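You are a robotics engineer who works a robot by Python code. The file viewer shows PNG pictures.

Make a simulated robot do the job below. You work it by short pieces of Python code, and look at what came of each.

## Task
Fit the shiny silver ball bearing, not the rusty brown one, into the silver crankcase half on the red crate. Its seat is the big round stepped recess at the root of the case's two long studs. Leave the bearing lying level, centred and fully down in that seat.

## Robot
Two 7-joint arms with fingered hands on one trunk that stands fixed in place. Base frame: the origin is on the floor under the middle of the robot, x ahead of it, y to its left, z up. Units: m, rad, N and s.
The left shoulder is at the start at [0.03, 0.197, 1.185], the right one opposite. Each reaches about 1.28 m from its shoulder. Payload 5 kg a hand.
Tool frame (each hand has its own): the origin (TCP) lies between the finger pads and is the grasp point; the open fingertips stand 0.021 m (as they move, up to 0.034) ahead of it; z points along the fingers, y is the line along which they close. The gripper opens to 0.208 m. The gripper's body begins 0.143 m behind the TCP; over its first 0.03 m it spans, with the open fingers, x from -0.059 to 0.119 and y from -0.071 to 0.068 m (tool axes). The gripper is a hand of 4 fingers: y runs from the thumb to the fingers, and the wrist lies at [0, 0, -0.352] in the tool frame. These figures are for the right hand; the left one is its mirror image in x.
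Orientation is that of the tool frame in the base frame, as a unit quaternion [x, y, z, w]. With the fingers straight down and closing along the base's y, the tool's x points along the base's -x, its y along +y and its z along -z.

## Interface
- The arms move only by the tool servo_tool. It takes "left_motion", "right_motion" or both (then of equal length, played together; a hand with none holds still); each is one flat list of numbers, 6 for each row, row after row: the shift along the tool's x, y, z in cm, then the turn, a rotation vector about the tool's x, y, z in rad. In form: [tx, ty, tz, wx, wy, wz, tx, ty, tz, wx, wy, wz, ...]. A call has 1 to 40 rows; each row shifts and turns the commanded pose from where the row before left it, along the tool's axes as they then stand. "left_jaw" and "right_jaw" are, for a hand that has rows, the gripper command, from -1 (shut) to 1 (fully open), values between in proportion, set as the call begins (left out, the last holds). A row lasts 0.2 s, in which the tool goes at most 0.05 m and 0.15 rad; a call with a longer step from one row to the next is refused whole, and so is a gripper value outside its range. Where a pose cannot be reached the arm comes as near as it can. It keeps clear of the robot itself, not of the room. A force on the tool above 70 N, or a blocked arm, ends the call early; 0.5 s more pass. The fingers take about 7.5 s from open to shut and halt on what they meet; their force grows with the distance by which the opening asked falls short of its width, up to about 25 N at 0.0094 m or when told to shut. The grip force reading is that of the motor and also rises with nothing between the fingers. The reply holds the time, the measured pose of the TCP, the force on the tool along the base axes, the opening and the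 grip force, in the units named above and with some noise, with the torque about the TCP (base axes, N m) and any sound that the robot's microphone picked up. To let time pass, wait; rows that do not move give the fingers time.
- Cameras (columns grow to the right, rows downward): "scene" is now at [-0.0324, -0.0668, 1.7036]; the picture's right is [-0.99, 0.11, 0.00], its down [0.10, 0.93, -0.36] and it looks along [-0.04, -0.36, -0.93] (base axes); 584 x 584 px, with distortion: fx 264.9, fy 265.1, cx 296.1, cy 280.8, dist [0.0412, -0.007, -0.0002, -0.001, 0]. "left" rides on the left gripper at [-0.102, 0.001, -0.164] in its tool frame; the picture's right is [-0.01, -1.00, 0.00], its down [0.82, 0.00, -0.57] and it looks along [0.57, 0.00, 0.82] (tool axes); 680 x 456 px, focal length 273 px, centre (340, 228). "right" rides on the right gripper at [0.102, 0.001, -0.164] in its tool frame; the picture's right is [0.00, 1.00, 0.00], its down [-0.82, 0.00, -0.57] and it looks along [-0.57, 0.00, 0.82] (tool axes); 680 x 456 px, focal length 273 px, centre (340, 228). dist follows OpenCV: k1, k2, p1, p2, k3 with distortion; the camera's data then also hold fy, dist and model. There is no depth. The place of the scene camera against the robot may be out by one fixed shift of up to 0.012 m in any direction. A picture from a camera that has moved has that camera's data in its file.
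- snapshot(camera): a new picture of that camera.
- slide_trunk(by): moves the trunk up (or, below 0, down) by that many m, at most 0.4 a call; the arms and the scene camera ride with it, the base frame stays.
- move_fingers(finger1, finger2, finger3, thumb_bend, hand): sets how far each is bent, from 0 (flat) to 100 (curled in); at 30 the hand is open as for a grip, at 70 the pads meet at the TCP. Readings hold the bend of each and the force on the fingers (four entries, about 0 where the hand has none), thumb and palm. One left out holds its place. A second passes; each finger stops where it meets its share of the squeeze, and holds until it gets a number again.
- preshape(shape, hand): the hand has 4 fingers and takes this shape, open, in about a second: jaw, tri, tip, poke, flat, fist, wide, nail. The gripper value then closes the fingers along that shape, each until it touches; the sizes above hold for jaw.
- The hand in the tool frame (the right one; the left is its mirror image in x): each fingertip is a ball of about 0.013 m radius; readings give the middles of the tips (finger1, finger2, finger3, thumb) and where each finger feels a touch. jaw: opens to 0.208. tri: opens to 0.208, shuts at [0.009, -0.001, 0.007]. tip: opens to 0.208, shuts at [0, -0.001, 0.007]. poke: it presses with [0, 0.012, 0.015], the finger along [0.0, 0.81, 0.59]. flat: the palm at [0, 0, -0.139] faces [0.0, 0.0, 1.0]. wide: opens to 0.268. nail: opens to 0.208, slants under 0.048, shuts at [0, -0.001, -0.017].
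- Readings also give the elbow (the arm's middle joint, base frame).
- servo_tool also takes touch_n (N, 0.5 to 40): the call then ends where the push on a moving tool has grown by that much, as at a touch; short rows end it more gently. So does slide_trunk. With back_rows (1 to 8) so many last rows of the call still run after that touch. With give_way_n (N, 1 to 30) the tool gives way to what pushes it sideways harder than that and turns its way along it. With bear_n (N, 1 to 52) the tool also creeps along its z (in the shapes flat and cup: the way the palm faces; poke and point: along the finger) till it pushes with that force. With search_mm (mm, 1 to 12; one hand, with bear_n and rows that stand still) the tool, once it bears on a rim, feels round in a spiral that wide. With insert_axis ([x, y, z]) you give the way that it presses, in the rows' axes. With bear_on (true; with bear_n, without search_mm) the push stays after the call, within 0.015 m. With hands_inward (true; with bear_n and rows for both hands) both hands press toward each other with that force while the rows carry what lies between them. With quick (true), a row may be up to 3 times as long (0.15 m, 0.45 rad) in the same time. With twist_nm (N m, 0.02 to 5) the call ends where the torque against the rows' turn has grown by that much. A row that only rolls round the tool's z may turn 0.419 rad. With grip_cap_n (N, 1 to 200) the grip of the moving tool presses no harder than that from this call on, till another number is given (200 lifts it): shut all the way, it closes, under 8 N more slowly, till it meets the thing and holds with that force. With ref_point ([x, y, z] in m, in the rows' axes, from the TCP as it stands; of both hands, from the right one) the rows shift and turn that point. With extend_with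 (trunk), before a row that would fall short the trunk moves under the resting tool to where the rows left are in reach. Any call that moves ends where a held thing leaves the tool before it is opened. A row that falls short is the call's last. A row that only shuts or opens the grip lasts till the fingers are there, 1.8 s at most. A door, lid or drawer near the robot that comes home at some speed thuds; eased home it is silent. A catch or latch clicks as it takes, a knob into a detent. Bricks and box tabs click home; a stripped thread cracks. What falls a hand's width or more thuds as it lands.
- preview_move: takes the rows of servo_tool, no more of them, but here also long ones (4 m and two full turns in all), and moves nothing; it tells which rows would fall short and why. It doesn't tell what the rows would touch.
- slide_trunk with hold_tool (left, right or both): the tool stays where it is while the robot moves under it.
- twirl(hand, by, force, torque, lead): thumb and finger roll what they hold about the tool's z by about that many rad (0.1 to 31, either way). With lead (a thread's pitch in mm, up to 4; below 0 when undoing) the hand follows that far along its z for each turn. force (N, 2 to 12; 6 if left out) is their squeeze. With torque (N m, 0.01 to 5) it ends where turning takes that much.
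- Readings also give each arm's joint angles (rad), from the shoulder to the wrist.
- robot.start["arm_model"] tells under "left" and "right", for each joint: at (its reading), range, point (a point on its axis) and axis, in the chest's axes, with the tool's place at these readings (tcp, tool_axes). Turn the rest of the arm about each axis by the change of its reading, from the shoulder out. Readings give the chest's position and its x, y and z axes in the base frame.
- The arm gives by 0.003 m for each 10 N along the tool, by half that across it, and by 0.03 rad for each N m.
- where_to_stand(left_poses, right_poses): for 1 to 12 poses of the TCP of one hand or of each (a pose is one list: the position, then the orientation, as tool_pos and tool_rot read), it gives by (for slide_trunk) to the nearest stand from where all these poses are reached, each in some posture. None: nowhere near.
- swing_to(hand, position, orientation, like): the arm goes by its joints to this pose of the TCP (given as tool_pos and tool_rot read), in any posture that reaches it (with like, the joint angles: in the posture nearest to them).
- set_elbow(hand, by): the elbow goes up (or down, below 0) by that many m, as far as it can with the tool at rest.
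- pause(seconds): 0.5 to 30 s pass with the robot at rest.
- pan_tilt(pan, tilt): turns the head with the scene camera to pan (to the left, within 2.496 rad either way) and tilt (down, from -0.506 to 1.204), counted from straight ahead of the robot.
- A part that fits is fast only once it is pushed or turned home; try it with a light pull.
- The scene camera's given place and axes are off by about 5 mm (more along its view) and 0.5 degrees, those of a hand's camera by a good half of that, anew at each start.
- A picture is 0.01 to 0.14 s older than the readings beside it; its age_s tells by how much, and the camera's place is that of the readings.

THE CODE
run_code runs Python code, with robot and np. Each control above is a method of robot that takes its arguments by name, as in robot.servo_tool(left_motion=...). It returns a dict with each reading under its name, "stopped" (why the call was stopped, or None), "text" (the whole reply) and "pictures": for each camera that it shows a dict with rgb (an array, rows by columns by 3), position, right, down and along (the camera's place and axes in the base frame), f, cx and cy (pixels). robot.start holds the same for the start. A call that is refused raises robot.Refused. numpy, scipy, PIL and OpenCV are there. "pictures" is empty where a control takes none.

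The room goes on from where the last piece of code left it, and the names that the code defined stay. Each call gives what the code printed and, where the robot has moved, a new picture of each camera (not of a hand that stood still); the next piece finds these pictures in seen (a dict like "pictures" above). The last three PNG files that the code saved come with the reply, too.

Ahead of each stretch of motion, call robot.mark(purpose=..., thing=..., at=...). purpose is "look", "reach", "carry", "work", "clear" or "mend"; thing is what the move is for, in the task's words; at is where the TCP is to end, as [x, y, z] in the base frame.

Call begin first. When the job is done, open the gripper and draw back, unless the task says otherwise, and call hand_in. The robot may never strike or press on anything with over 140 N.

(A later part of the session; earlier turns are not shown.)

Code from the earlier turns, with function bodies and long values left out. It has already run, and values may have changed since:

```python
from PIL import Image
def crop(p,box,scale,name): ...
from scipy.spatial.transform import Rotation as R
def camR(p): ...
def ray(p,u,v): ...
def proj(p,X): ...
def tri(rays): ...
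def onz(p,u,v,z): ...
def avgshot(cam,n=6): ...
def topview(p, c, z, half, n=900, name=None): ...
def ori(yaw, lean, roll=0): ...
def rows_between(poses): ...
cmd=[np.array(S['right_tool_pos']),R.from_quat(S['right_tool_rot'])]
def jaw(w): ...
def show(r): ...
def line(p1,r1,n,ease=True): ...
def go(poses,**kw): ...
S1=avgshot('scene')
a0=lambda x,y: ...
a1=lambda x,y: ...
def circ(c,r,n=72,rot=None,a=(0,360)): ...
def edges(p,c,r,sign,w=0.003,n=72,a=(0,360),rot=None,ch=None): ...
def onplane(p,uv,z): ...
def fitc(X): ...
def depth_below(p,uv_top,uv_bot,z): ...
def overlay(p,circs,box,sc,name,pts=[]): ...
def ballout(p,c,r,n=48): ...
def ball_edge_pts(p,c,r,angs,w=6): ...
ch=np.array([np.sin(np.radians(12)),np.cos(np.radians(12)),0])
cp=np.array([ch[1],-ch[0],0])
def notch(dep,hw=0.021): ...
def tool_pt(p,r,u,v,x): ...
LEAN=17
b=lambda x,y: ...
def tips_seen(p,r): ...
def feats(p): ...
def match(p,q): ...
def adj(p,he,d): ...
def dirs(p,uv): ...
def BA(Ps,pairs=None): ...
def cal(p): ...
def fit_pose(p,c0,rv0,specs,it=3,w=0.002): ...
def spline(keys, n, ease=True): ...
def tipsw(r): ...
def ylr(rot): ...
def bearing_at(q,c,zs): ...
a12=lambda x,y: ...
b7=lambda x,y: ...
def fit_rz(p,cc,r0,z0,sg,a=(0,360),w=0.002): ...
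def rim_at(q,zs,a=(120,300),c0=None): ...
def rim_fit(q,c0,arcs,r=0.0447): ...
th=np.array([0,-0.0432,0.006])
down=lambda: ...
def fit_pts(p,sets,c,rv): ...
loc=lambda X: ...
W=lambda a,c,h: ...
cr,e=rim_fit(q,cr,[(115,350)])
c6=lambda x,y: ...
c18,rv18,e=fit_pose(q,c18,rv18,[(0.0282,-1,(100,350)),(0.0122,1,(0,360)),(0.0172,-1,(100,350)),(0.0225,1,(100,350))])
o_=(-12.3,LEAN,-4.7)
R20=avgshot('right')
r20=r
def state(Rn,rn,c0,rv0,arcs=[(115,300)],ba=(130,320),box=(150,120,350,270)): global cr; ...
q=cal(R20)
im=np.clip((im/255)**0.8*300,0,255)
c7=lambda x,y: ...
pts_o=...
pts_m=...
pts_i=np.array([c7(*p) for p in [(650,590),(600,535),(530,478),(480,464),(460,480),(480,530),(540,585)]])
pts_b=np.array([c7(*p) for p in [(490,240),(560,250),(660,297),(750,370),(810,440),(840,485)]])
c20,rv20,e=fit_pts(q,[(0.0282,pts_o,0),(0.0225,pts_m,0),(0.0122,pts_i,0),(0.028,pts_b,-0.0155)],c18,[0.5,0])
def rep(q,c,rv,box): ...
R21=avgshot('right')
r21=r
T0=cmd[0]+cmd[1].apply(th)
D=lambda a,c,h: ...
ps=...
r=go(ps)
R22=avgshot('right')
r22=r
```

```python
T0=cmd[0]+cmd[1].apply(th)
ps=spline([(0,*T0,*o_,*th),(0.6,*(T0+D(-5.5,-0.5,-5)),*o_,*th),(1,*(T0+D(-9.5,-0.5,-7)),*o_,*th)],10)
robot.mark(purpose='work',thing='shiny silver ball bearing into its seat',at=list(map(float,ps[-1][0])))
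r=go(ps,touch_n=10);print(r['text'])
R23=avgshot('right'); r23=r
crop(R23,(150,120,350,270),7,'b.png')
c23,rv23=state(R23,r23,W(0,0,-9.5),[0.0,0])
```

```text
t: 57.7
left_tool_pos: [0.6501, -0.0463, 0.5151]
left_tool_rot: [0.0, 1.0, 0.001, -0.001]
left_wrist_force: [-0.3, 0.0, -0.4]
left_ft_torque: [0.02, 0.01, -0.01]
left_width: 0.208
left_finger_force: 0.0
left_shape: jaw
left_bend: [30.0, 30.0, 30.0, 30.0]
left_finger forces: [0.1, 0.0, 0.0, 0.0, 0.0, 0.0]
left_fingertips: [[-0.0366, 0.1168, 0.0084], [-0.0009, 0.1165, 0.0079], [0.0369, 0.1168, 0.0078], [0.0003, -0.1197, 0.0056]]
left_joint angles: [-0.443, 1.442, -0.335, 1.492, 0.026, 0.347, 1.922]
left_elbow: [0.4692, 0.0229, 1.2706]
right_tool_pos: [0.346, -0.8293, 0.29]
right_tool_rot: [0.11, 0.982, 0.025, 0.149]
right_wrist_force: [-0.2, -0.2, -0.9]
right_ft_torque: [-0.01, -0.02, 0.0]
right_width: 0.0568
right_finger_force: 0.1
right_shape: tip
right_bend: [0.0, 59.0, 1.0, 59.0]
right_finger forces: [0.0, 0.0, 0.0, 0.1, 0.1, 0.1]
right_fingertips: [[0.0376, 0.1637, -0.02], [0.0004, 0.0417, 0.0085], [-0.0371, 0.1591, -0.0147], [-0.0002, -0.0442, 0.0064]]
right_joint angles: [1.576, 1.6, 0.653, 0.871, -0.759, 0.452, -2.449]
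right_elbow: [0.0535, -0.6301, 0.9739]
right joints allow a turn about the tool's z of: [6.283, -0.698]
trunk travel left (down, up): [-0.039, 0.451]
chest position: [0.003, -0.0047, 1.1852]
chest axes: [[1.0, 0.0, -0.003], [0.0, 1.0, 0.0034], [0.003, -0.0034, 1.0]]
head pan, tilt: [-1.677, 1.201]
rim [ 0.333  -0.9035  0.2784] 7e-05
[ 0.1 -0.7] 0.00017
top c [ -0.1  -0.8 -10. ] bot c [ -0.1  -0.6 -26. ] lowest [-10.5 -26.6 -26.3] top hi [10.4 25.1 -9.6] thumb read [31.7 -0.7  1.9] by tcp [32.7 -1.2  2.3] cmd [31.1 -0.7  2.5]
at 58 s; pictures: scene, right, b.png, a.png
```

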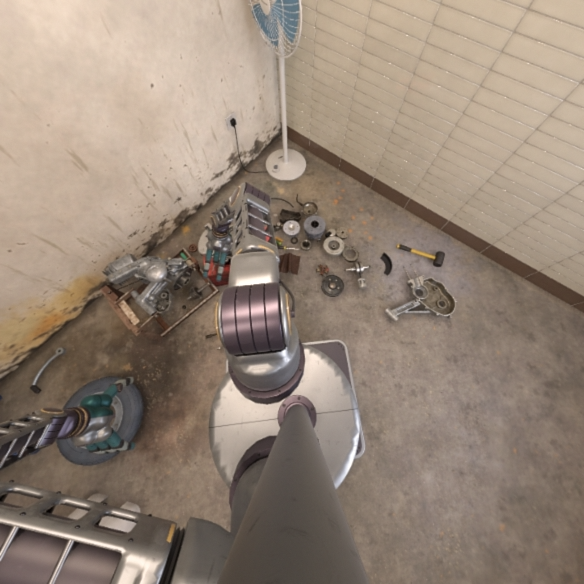

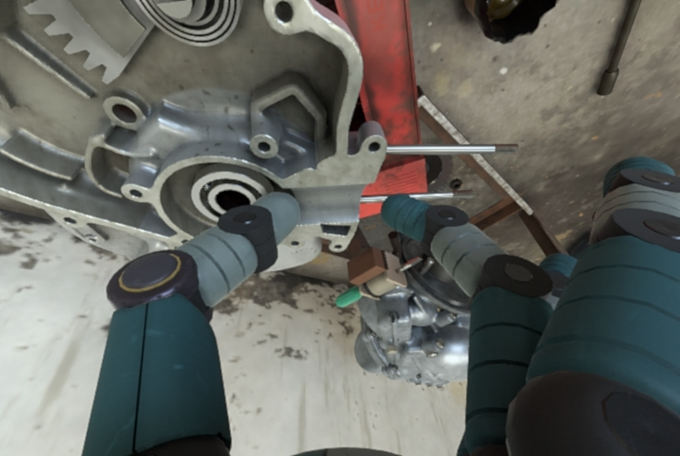

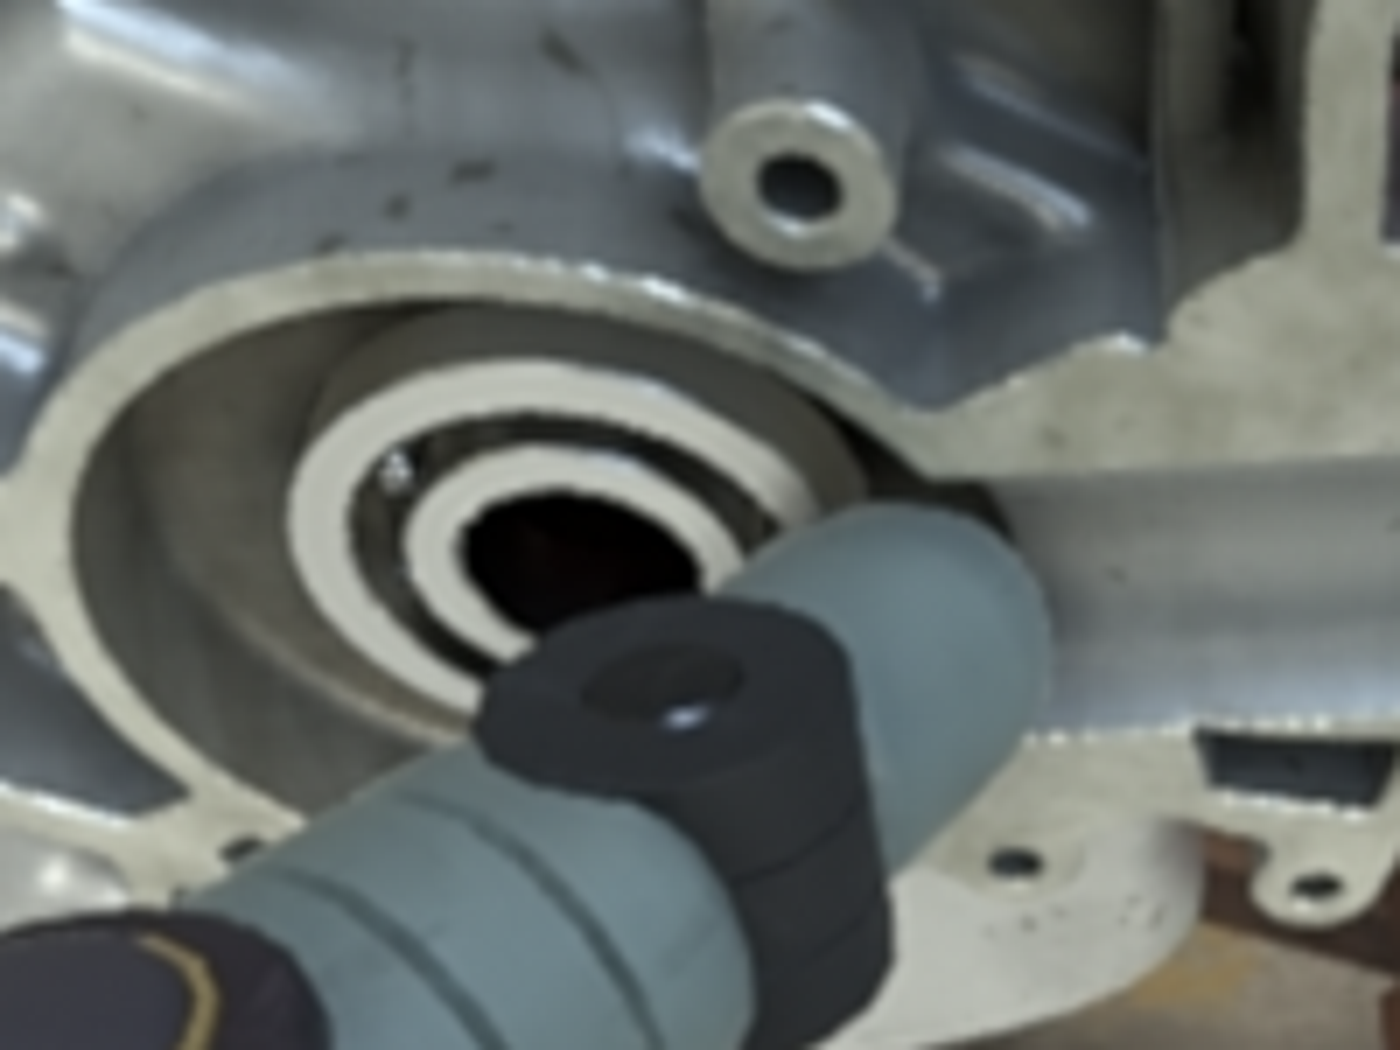

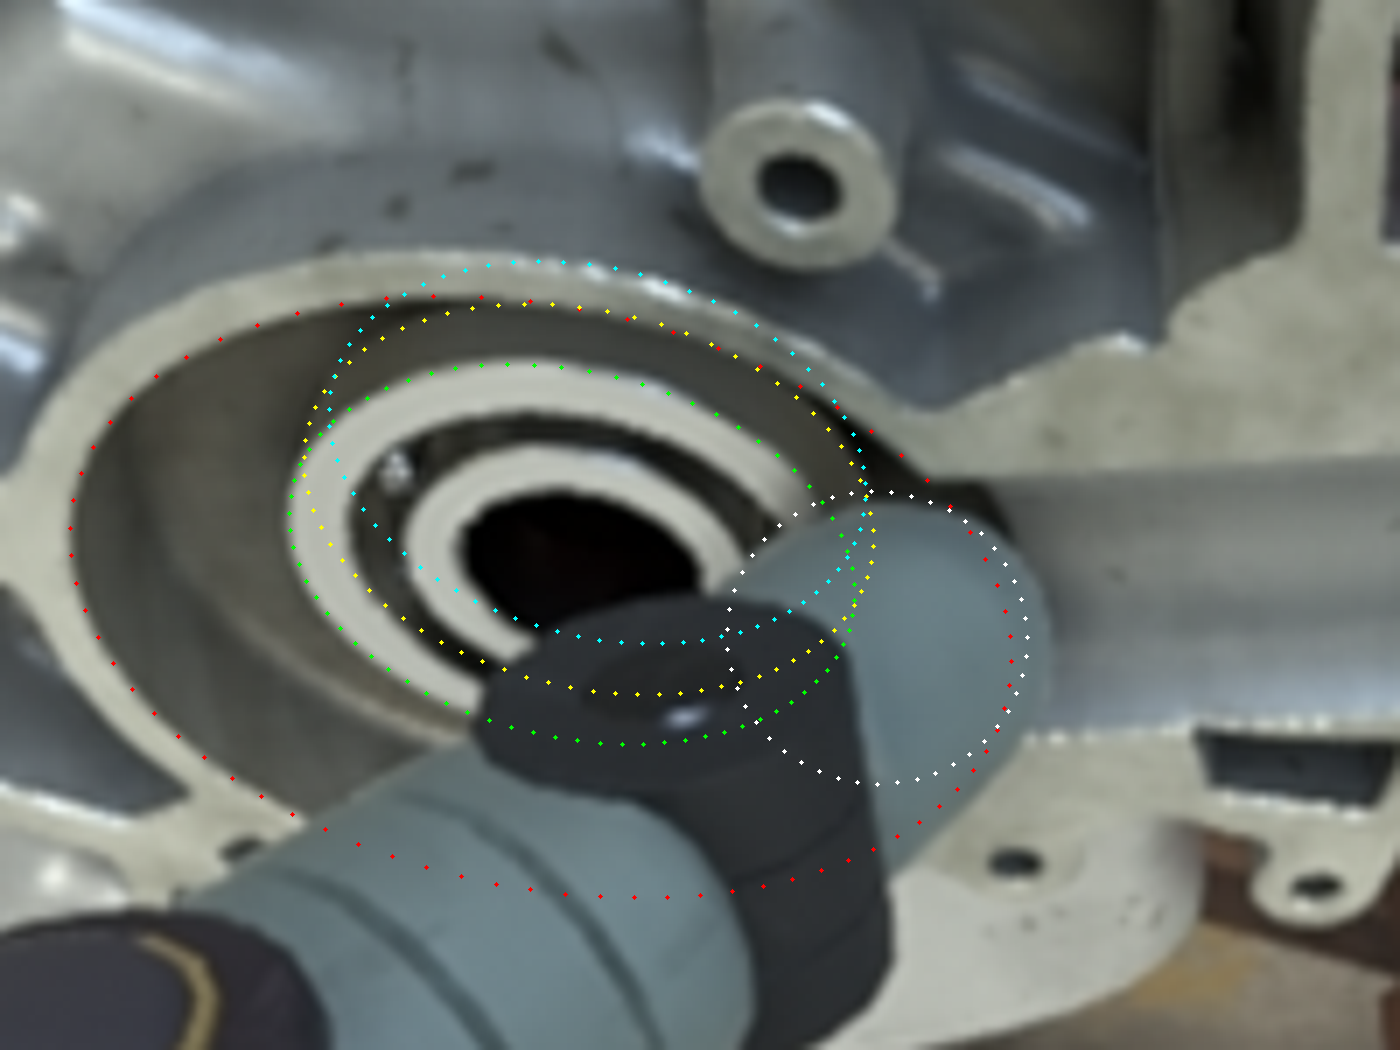

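```python
T0=cmd[0]+cmd[1].apply(th)
ps=spline([(0,*T0,*o_,*th),(0.2,*(T0+D(-2,0,6)),-12.3,LEAN,-5,*th),(0.5,*(T0+D(-17,0,9)),-12.3,LEAN,-7,*th),(0.8,*(T0+D(-31,0,5)),-12.3,LEAN,-8.5,*th),(1,*(T0+D(-32.5,0,-2.5)),-12.3,LEAN,-8.5,*th)],9)
robot.mark(purpose='work',thing='shiny silver ball bearing: press it home in its seat',at=list(map(float,ps[-1][0])))
r=go(ps);print(r['right_wrist_force'],r['right_finger forces'],loc(tipsw(r)[3]))
r=go(line(cmd[0]+[0,0,-0.007],cmd[1],7,ease=False),touch_n=16);show(r);print(loc(tipsw(r)[3]),loc(tipsw(r)[1]))
R24=avgshot('right'); r24=r
crop(R24,(190,130,380,280),7,'a.png')
```

```text
[-1.0, 0.3, -0.3] [0.0, 0.0, 0.1, 0.1, 0.3, 0.0] [-1.4  0.5 -1.8]
t 62.2
stopped None
right_tool_pos [0.341, -0.8655, 0.2838]
right_tool_rot [0.112, 0.98, 0.054, 0.153]
right_wrist_force [-1.1, 1.7, 8.4]
right_ft_torque [-0.35, 0.12, 0.01]
right_width 0.0562
right_finger_force 0.1
right_bend [0.0, 59.0, 1.0, 59.0]
right_finger forces [0.1, 0.0, 0.1, 0.0, 12.2, 0.1]
right_fingertips [[0.0376, 0.1637, -0.02], [0.0004, 0.0417, 0.0085], [-0.0371, 0.1591, -0.0147], [-0.0004, -0.0426, 0.0046]]
right_joint angles [1.515, 1.74, 0.812, 0.48, -0.672, 0.723, -2.697]
trunk travel left (down, up) [-0.039, 0.451]
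[-2.7  1.8 -4.8] [81.3  1.9  3. ]
at 62 s; pictures: scene, right, a.png
```

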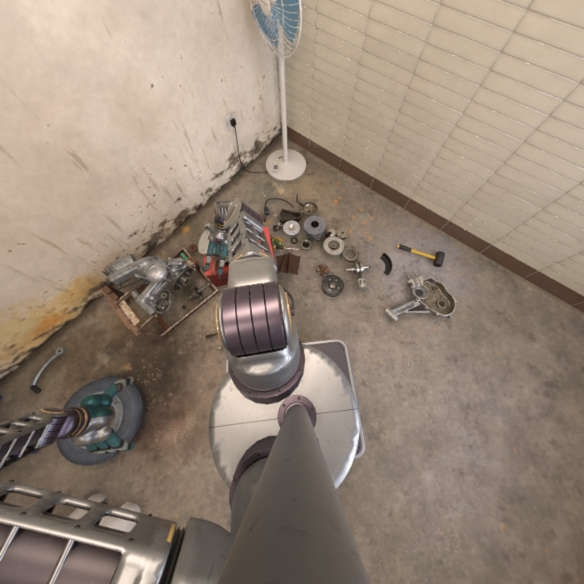

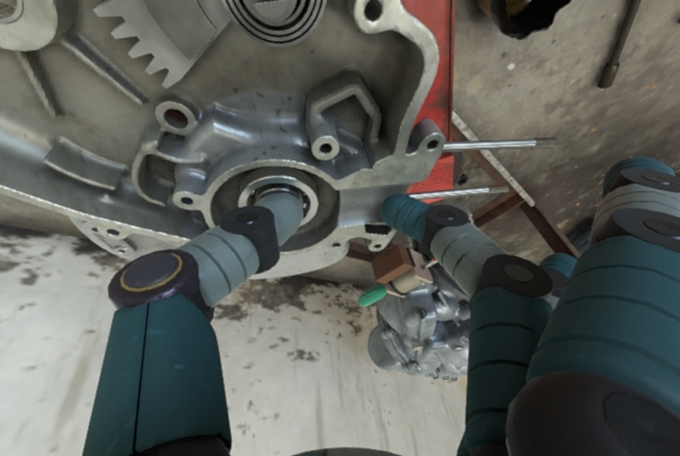

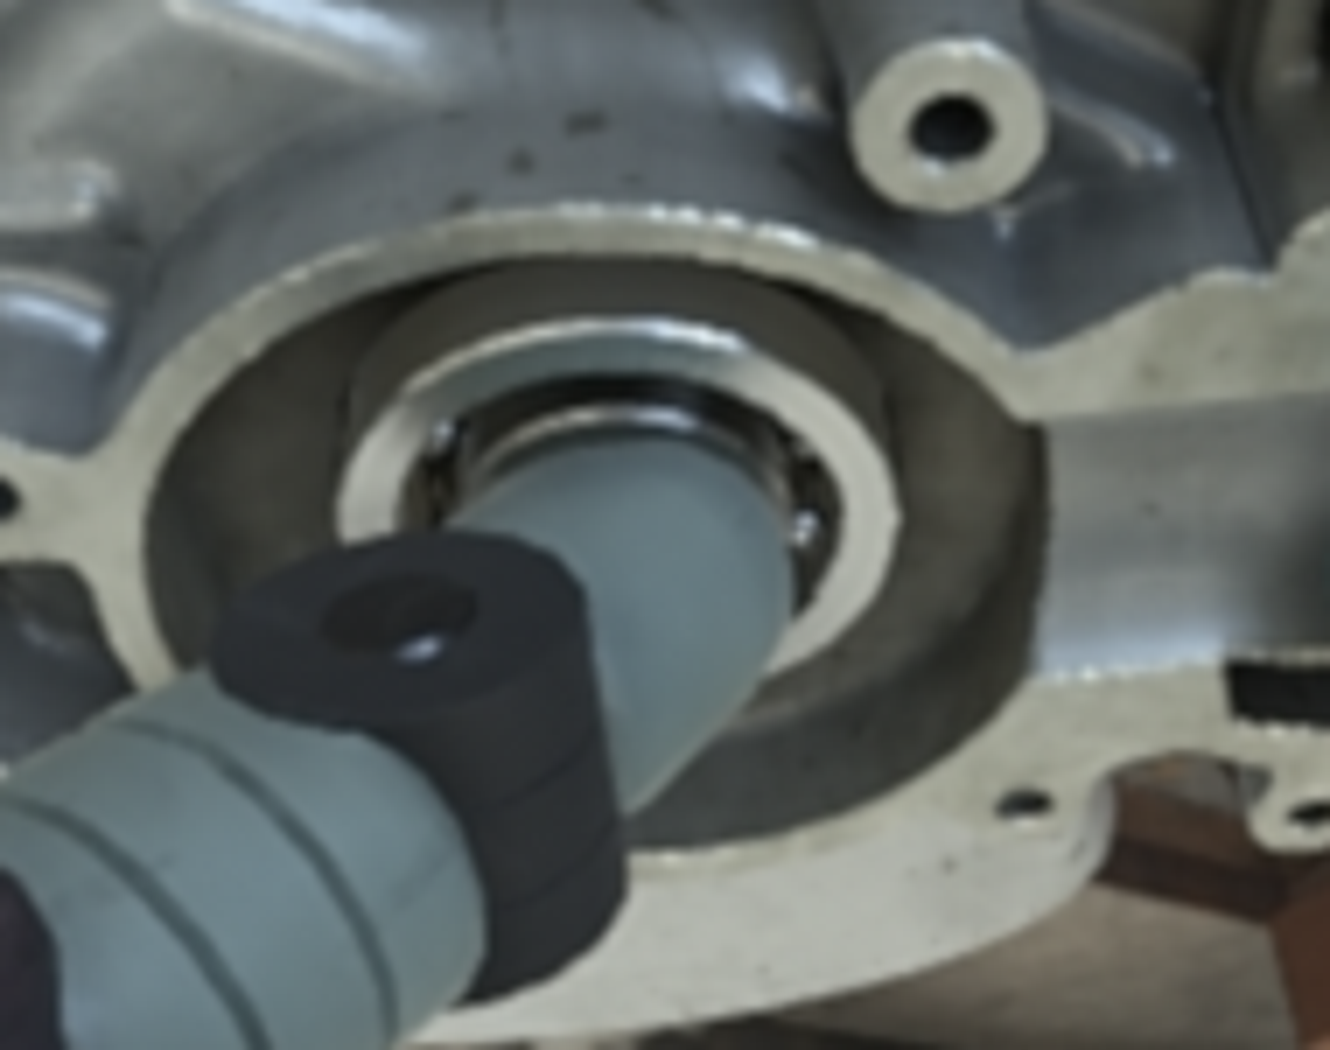

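```python
end=cmd[0]+np.array([-0.015,0.0,0.125])
robot.mark(purpose='clear',thing='shiny silver ball bearing',at=list(map(float,end)))
r=go(line(cmd[0]+[0,0,0.026],cmd[1],4))
r=go(line(end,ori(-12.3,12,0),10),right_jaw=1)
r=robot.pause(seconds=3.2);show(r)
R25=avgshot('right'); r25=r
q=cal(R25);u,v=proj(q,cr)[0].astype(int);box=(u-75,v-60,u+75,v+60)
c25,rv25=state(R25,r25,W(0,0,-9.5),[0.0,0],arcs=[(115,405)],ba=(0,360),box=box)
crop(R25,box,8,'b.png')
S2=avgshot('scene')
Image.fromarray(np.hstack([np.array(Image.fromarray(np.asarray(p['rgb']).astype('uint8')).crop((90,180,290,340)).resize((700,560),Image.BICUBIC)) for p in (S1,S2)])).save('c.png')
```

```text
t 69.2
stopped None
right_tool_pos [0.3253, -0.8618, 0.4084]
right_tool_rot [0.105, 0.989, -0.009, 0.103]
right_wrist_force [0.1, 0.3, 0.2]
right_ft_torque [0.01, 0.0, 0.04]
right_width 0.2081
right_finger_force 0.0
right_bend [0.0, 30.0, 2.0, 30.0]
right_finger forces [0.1, 0.0, 0.0, 0.0, 0.1, 0.0]
right_fingertips [[0.0376, 0.1637, -0.02], [0.0001, 0.1167, 0.0093], [-0.0371, 0.1591, -0.0147], [-0.0004, -0.1186, 0.0061]]
right_joint angles [1.539, 1.279, 0.469, 1.199, -0.815, 0.377, -2.169]
trunk travel left (down, up) [-0.039, 0.451]
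rim [ 0.3336 -0.9046  0.2772] 0.00013
[-0.2  0.3] 0.00025
top c [-1.1 -0.7 -8.3] bot c [ -1.2  -0.7 -24.3] lowest [ 20.9  16.5 -24.5] top hi [-23.2 -17.9  -8.1] thumb read [-78.5 -15.6 124.9] by tcp [ -3.1 -16.  125.3] cmd [ -4.9 -16.7 125.4]
at 69 s; pictures: scene, right, a.png, b.png, c.png
```

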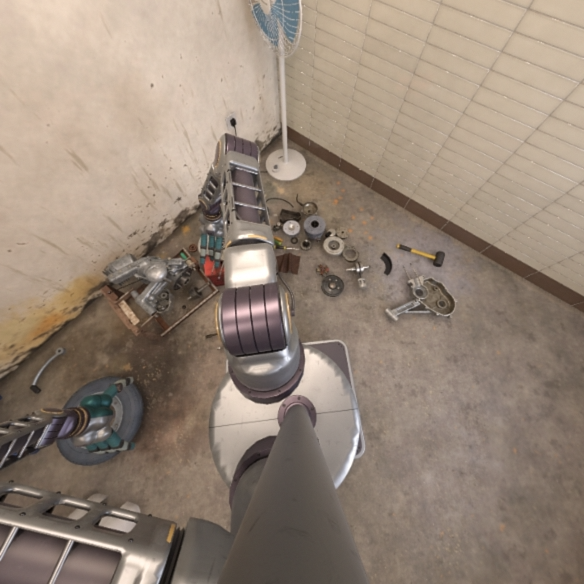

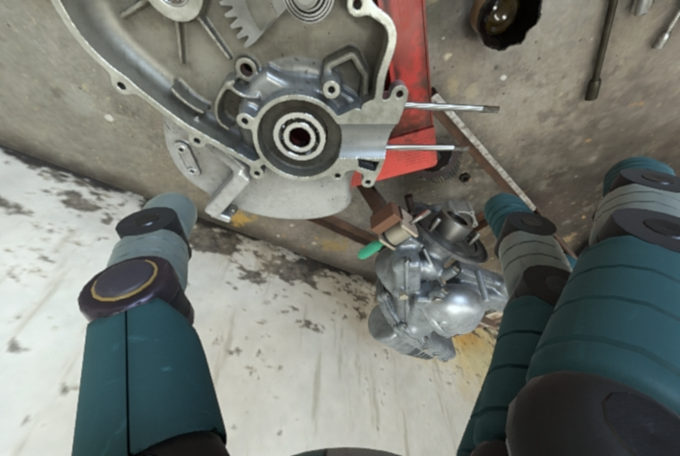

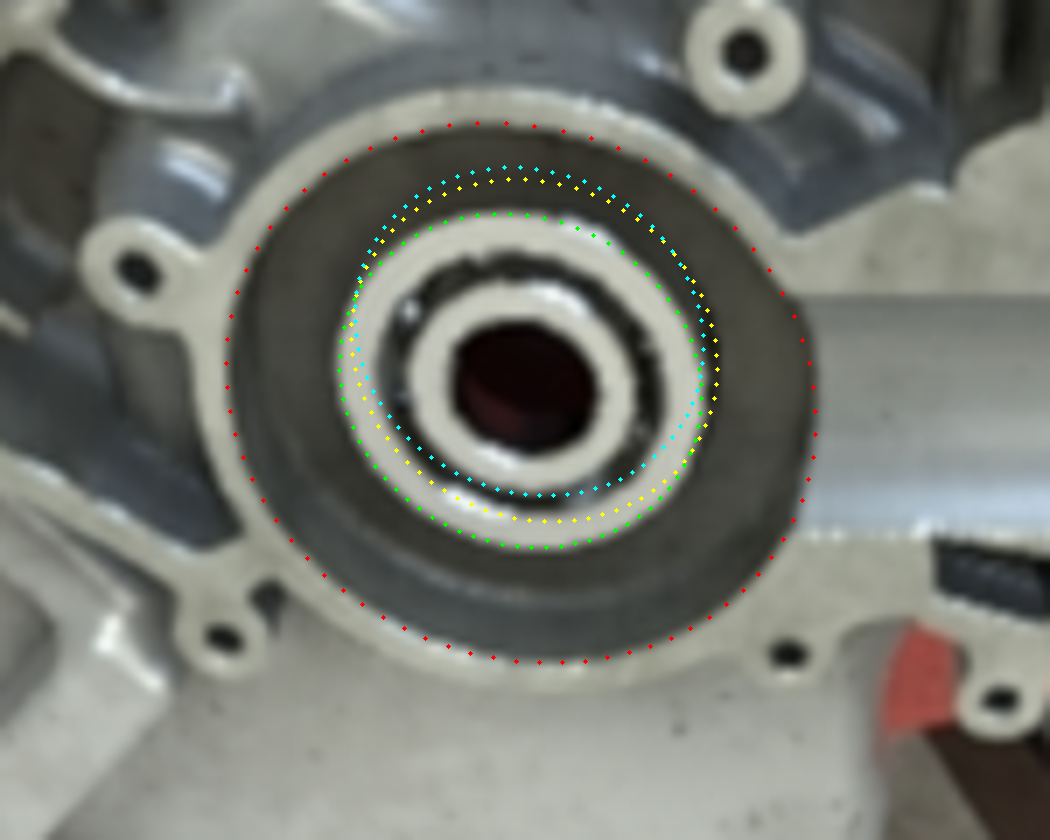

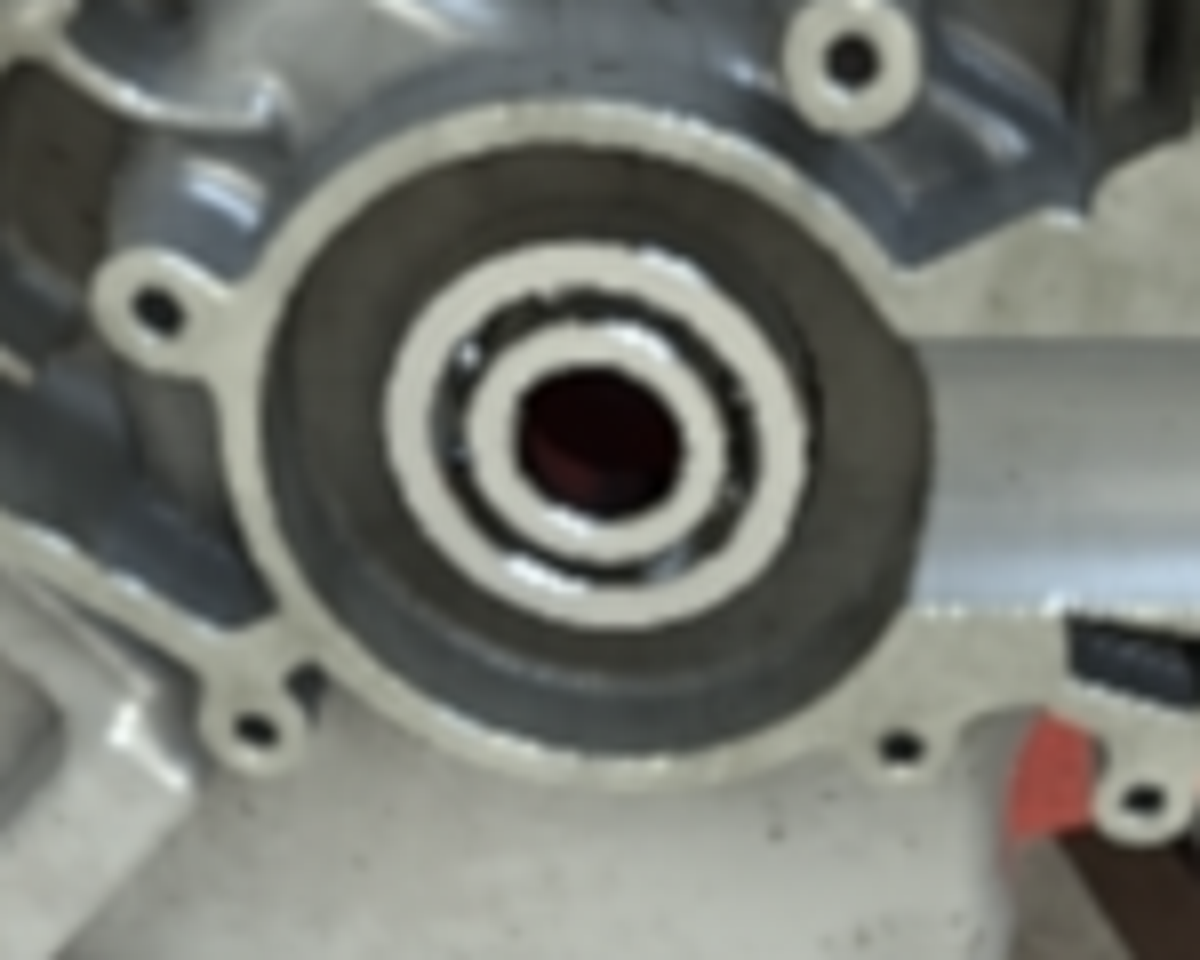

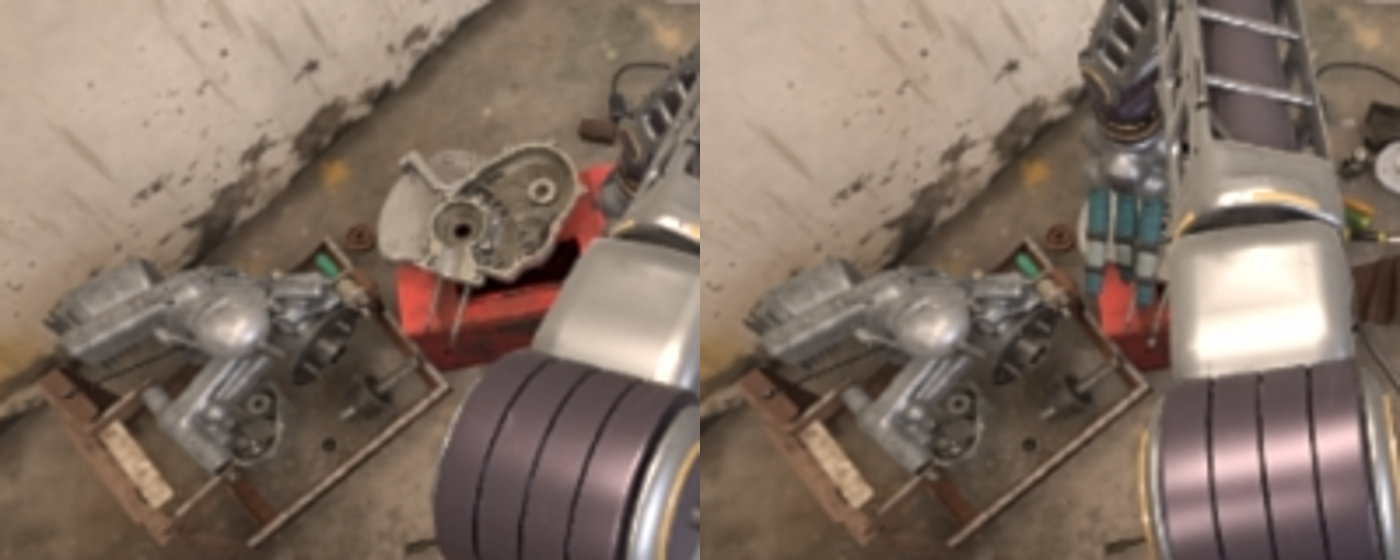

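```python
rays=[]
for Rn,arcs,ba in [(R24,[(115,255),(10,45)],(40,255)),(R25,[(115,405)],(0,360))]:
    q=cal(Rn); c_,e=rim_fit(q,cr,arcs); z=c_[2]-0.0095; cs=[]
    for rr,sg in [(0.0282,-1),(0.0225,1)]:
        s=fitc(onplane(q,edges(q,[c_[0],c_[1]-0.0008,z],rr,sg,w=0.002,a=ba),z))[0]; cs.append([s[0],s[1],z]); print(((s[:2]-c_[:2])*1000).round(2),round(s[2]*1000,2))
    X=np.mean(cs,0); d=X-q['position']; rays.append((q['position']-c_,d/np.linalg.norm(d)))
X,e=tri(rays);print('top centre rel. rim centre, mm',(X*1000).round(2),e)
```

```text
[-0.89  0.35] 28.2
[-0.51  0.04] 22.59
[-0.23 -1.15] 28.4
[-0.55 -1.12] 22.26
top centre rel. rim centre, mm [  0.21  -0.8  -10.51] [np.float64(0.0006005830092830477), np.float64(0.0006005830092830504)]
at 69 s; pictures: none, as the robot has not moved
```

Request:
hand_in()

```text
Handed in.
```

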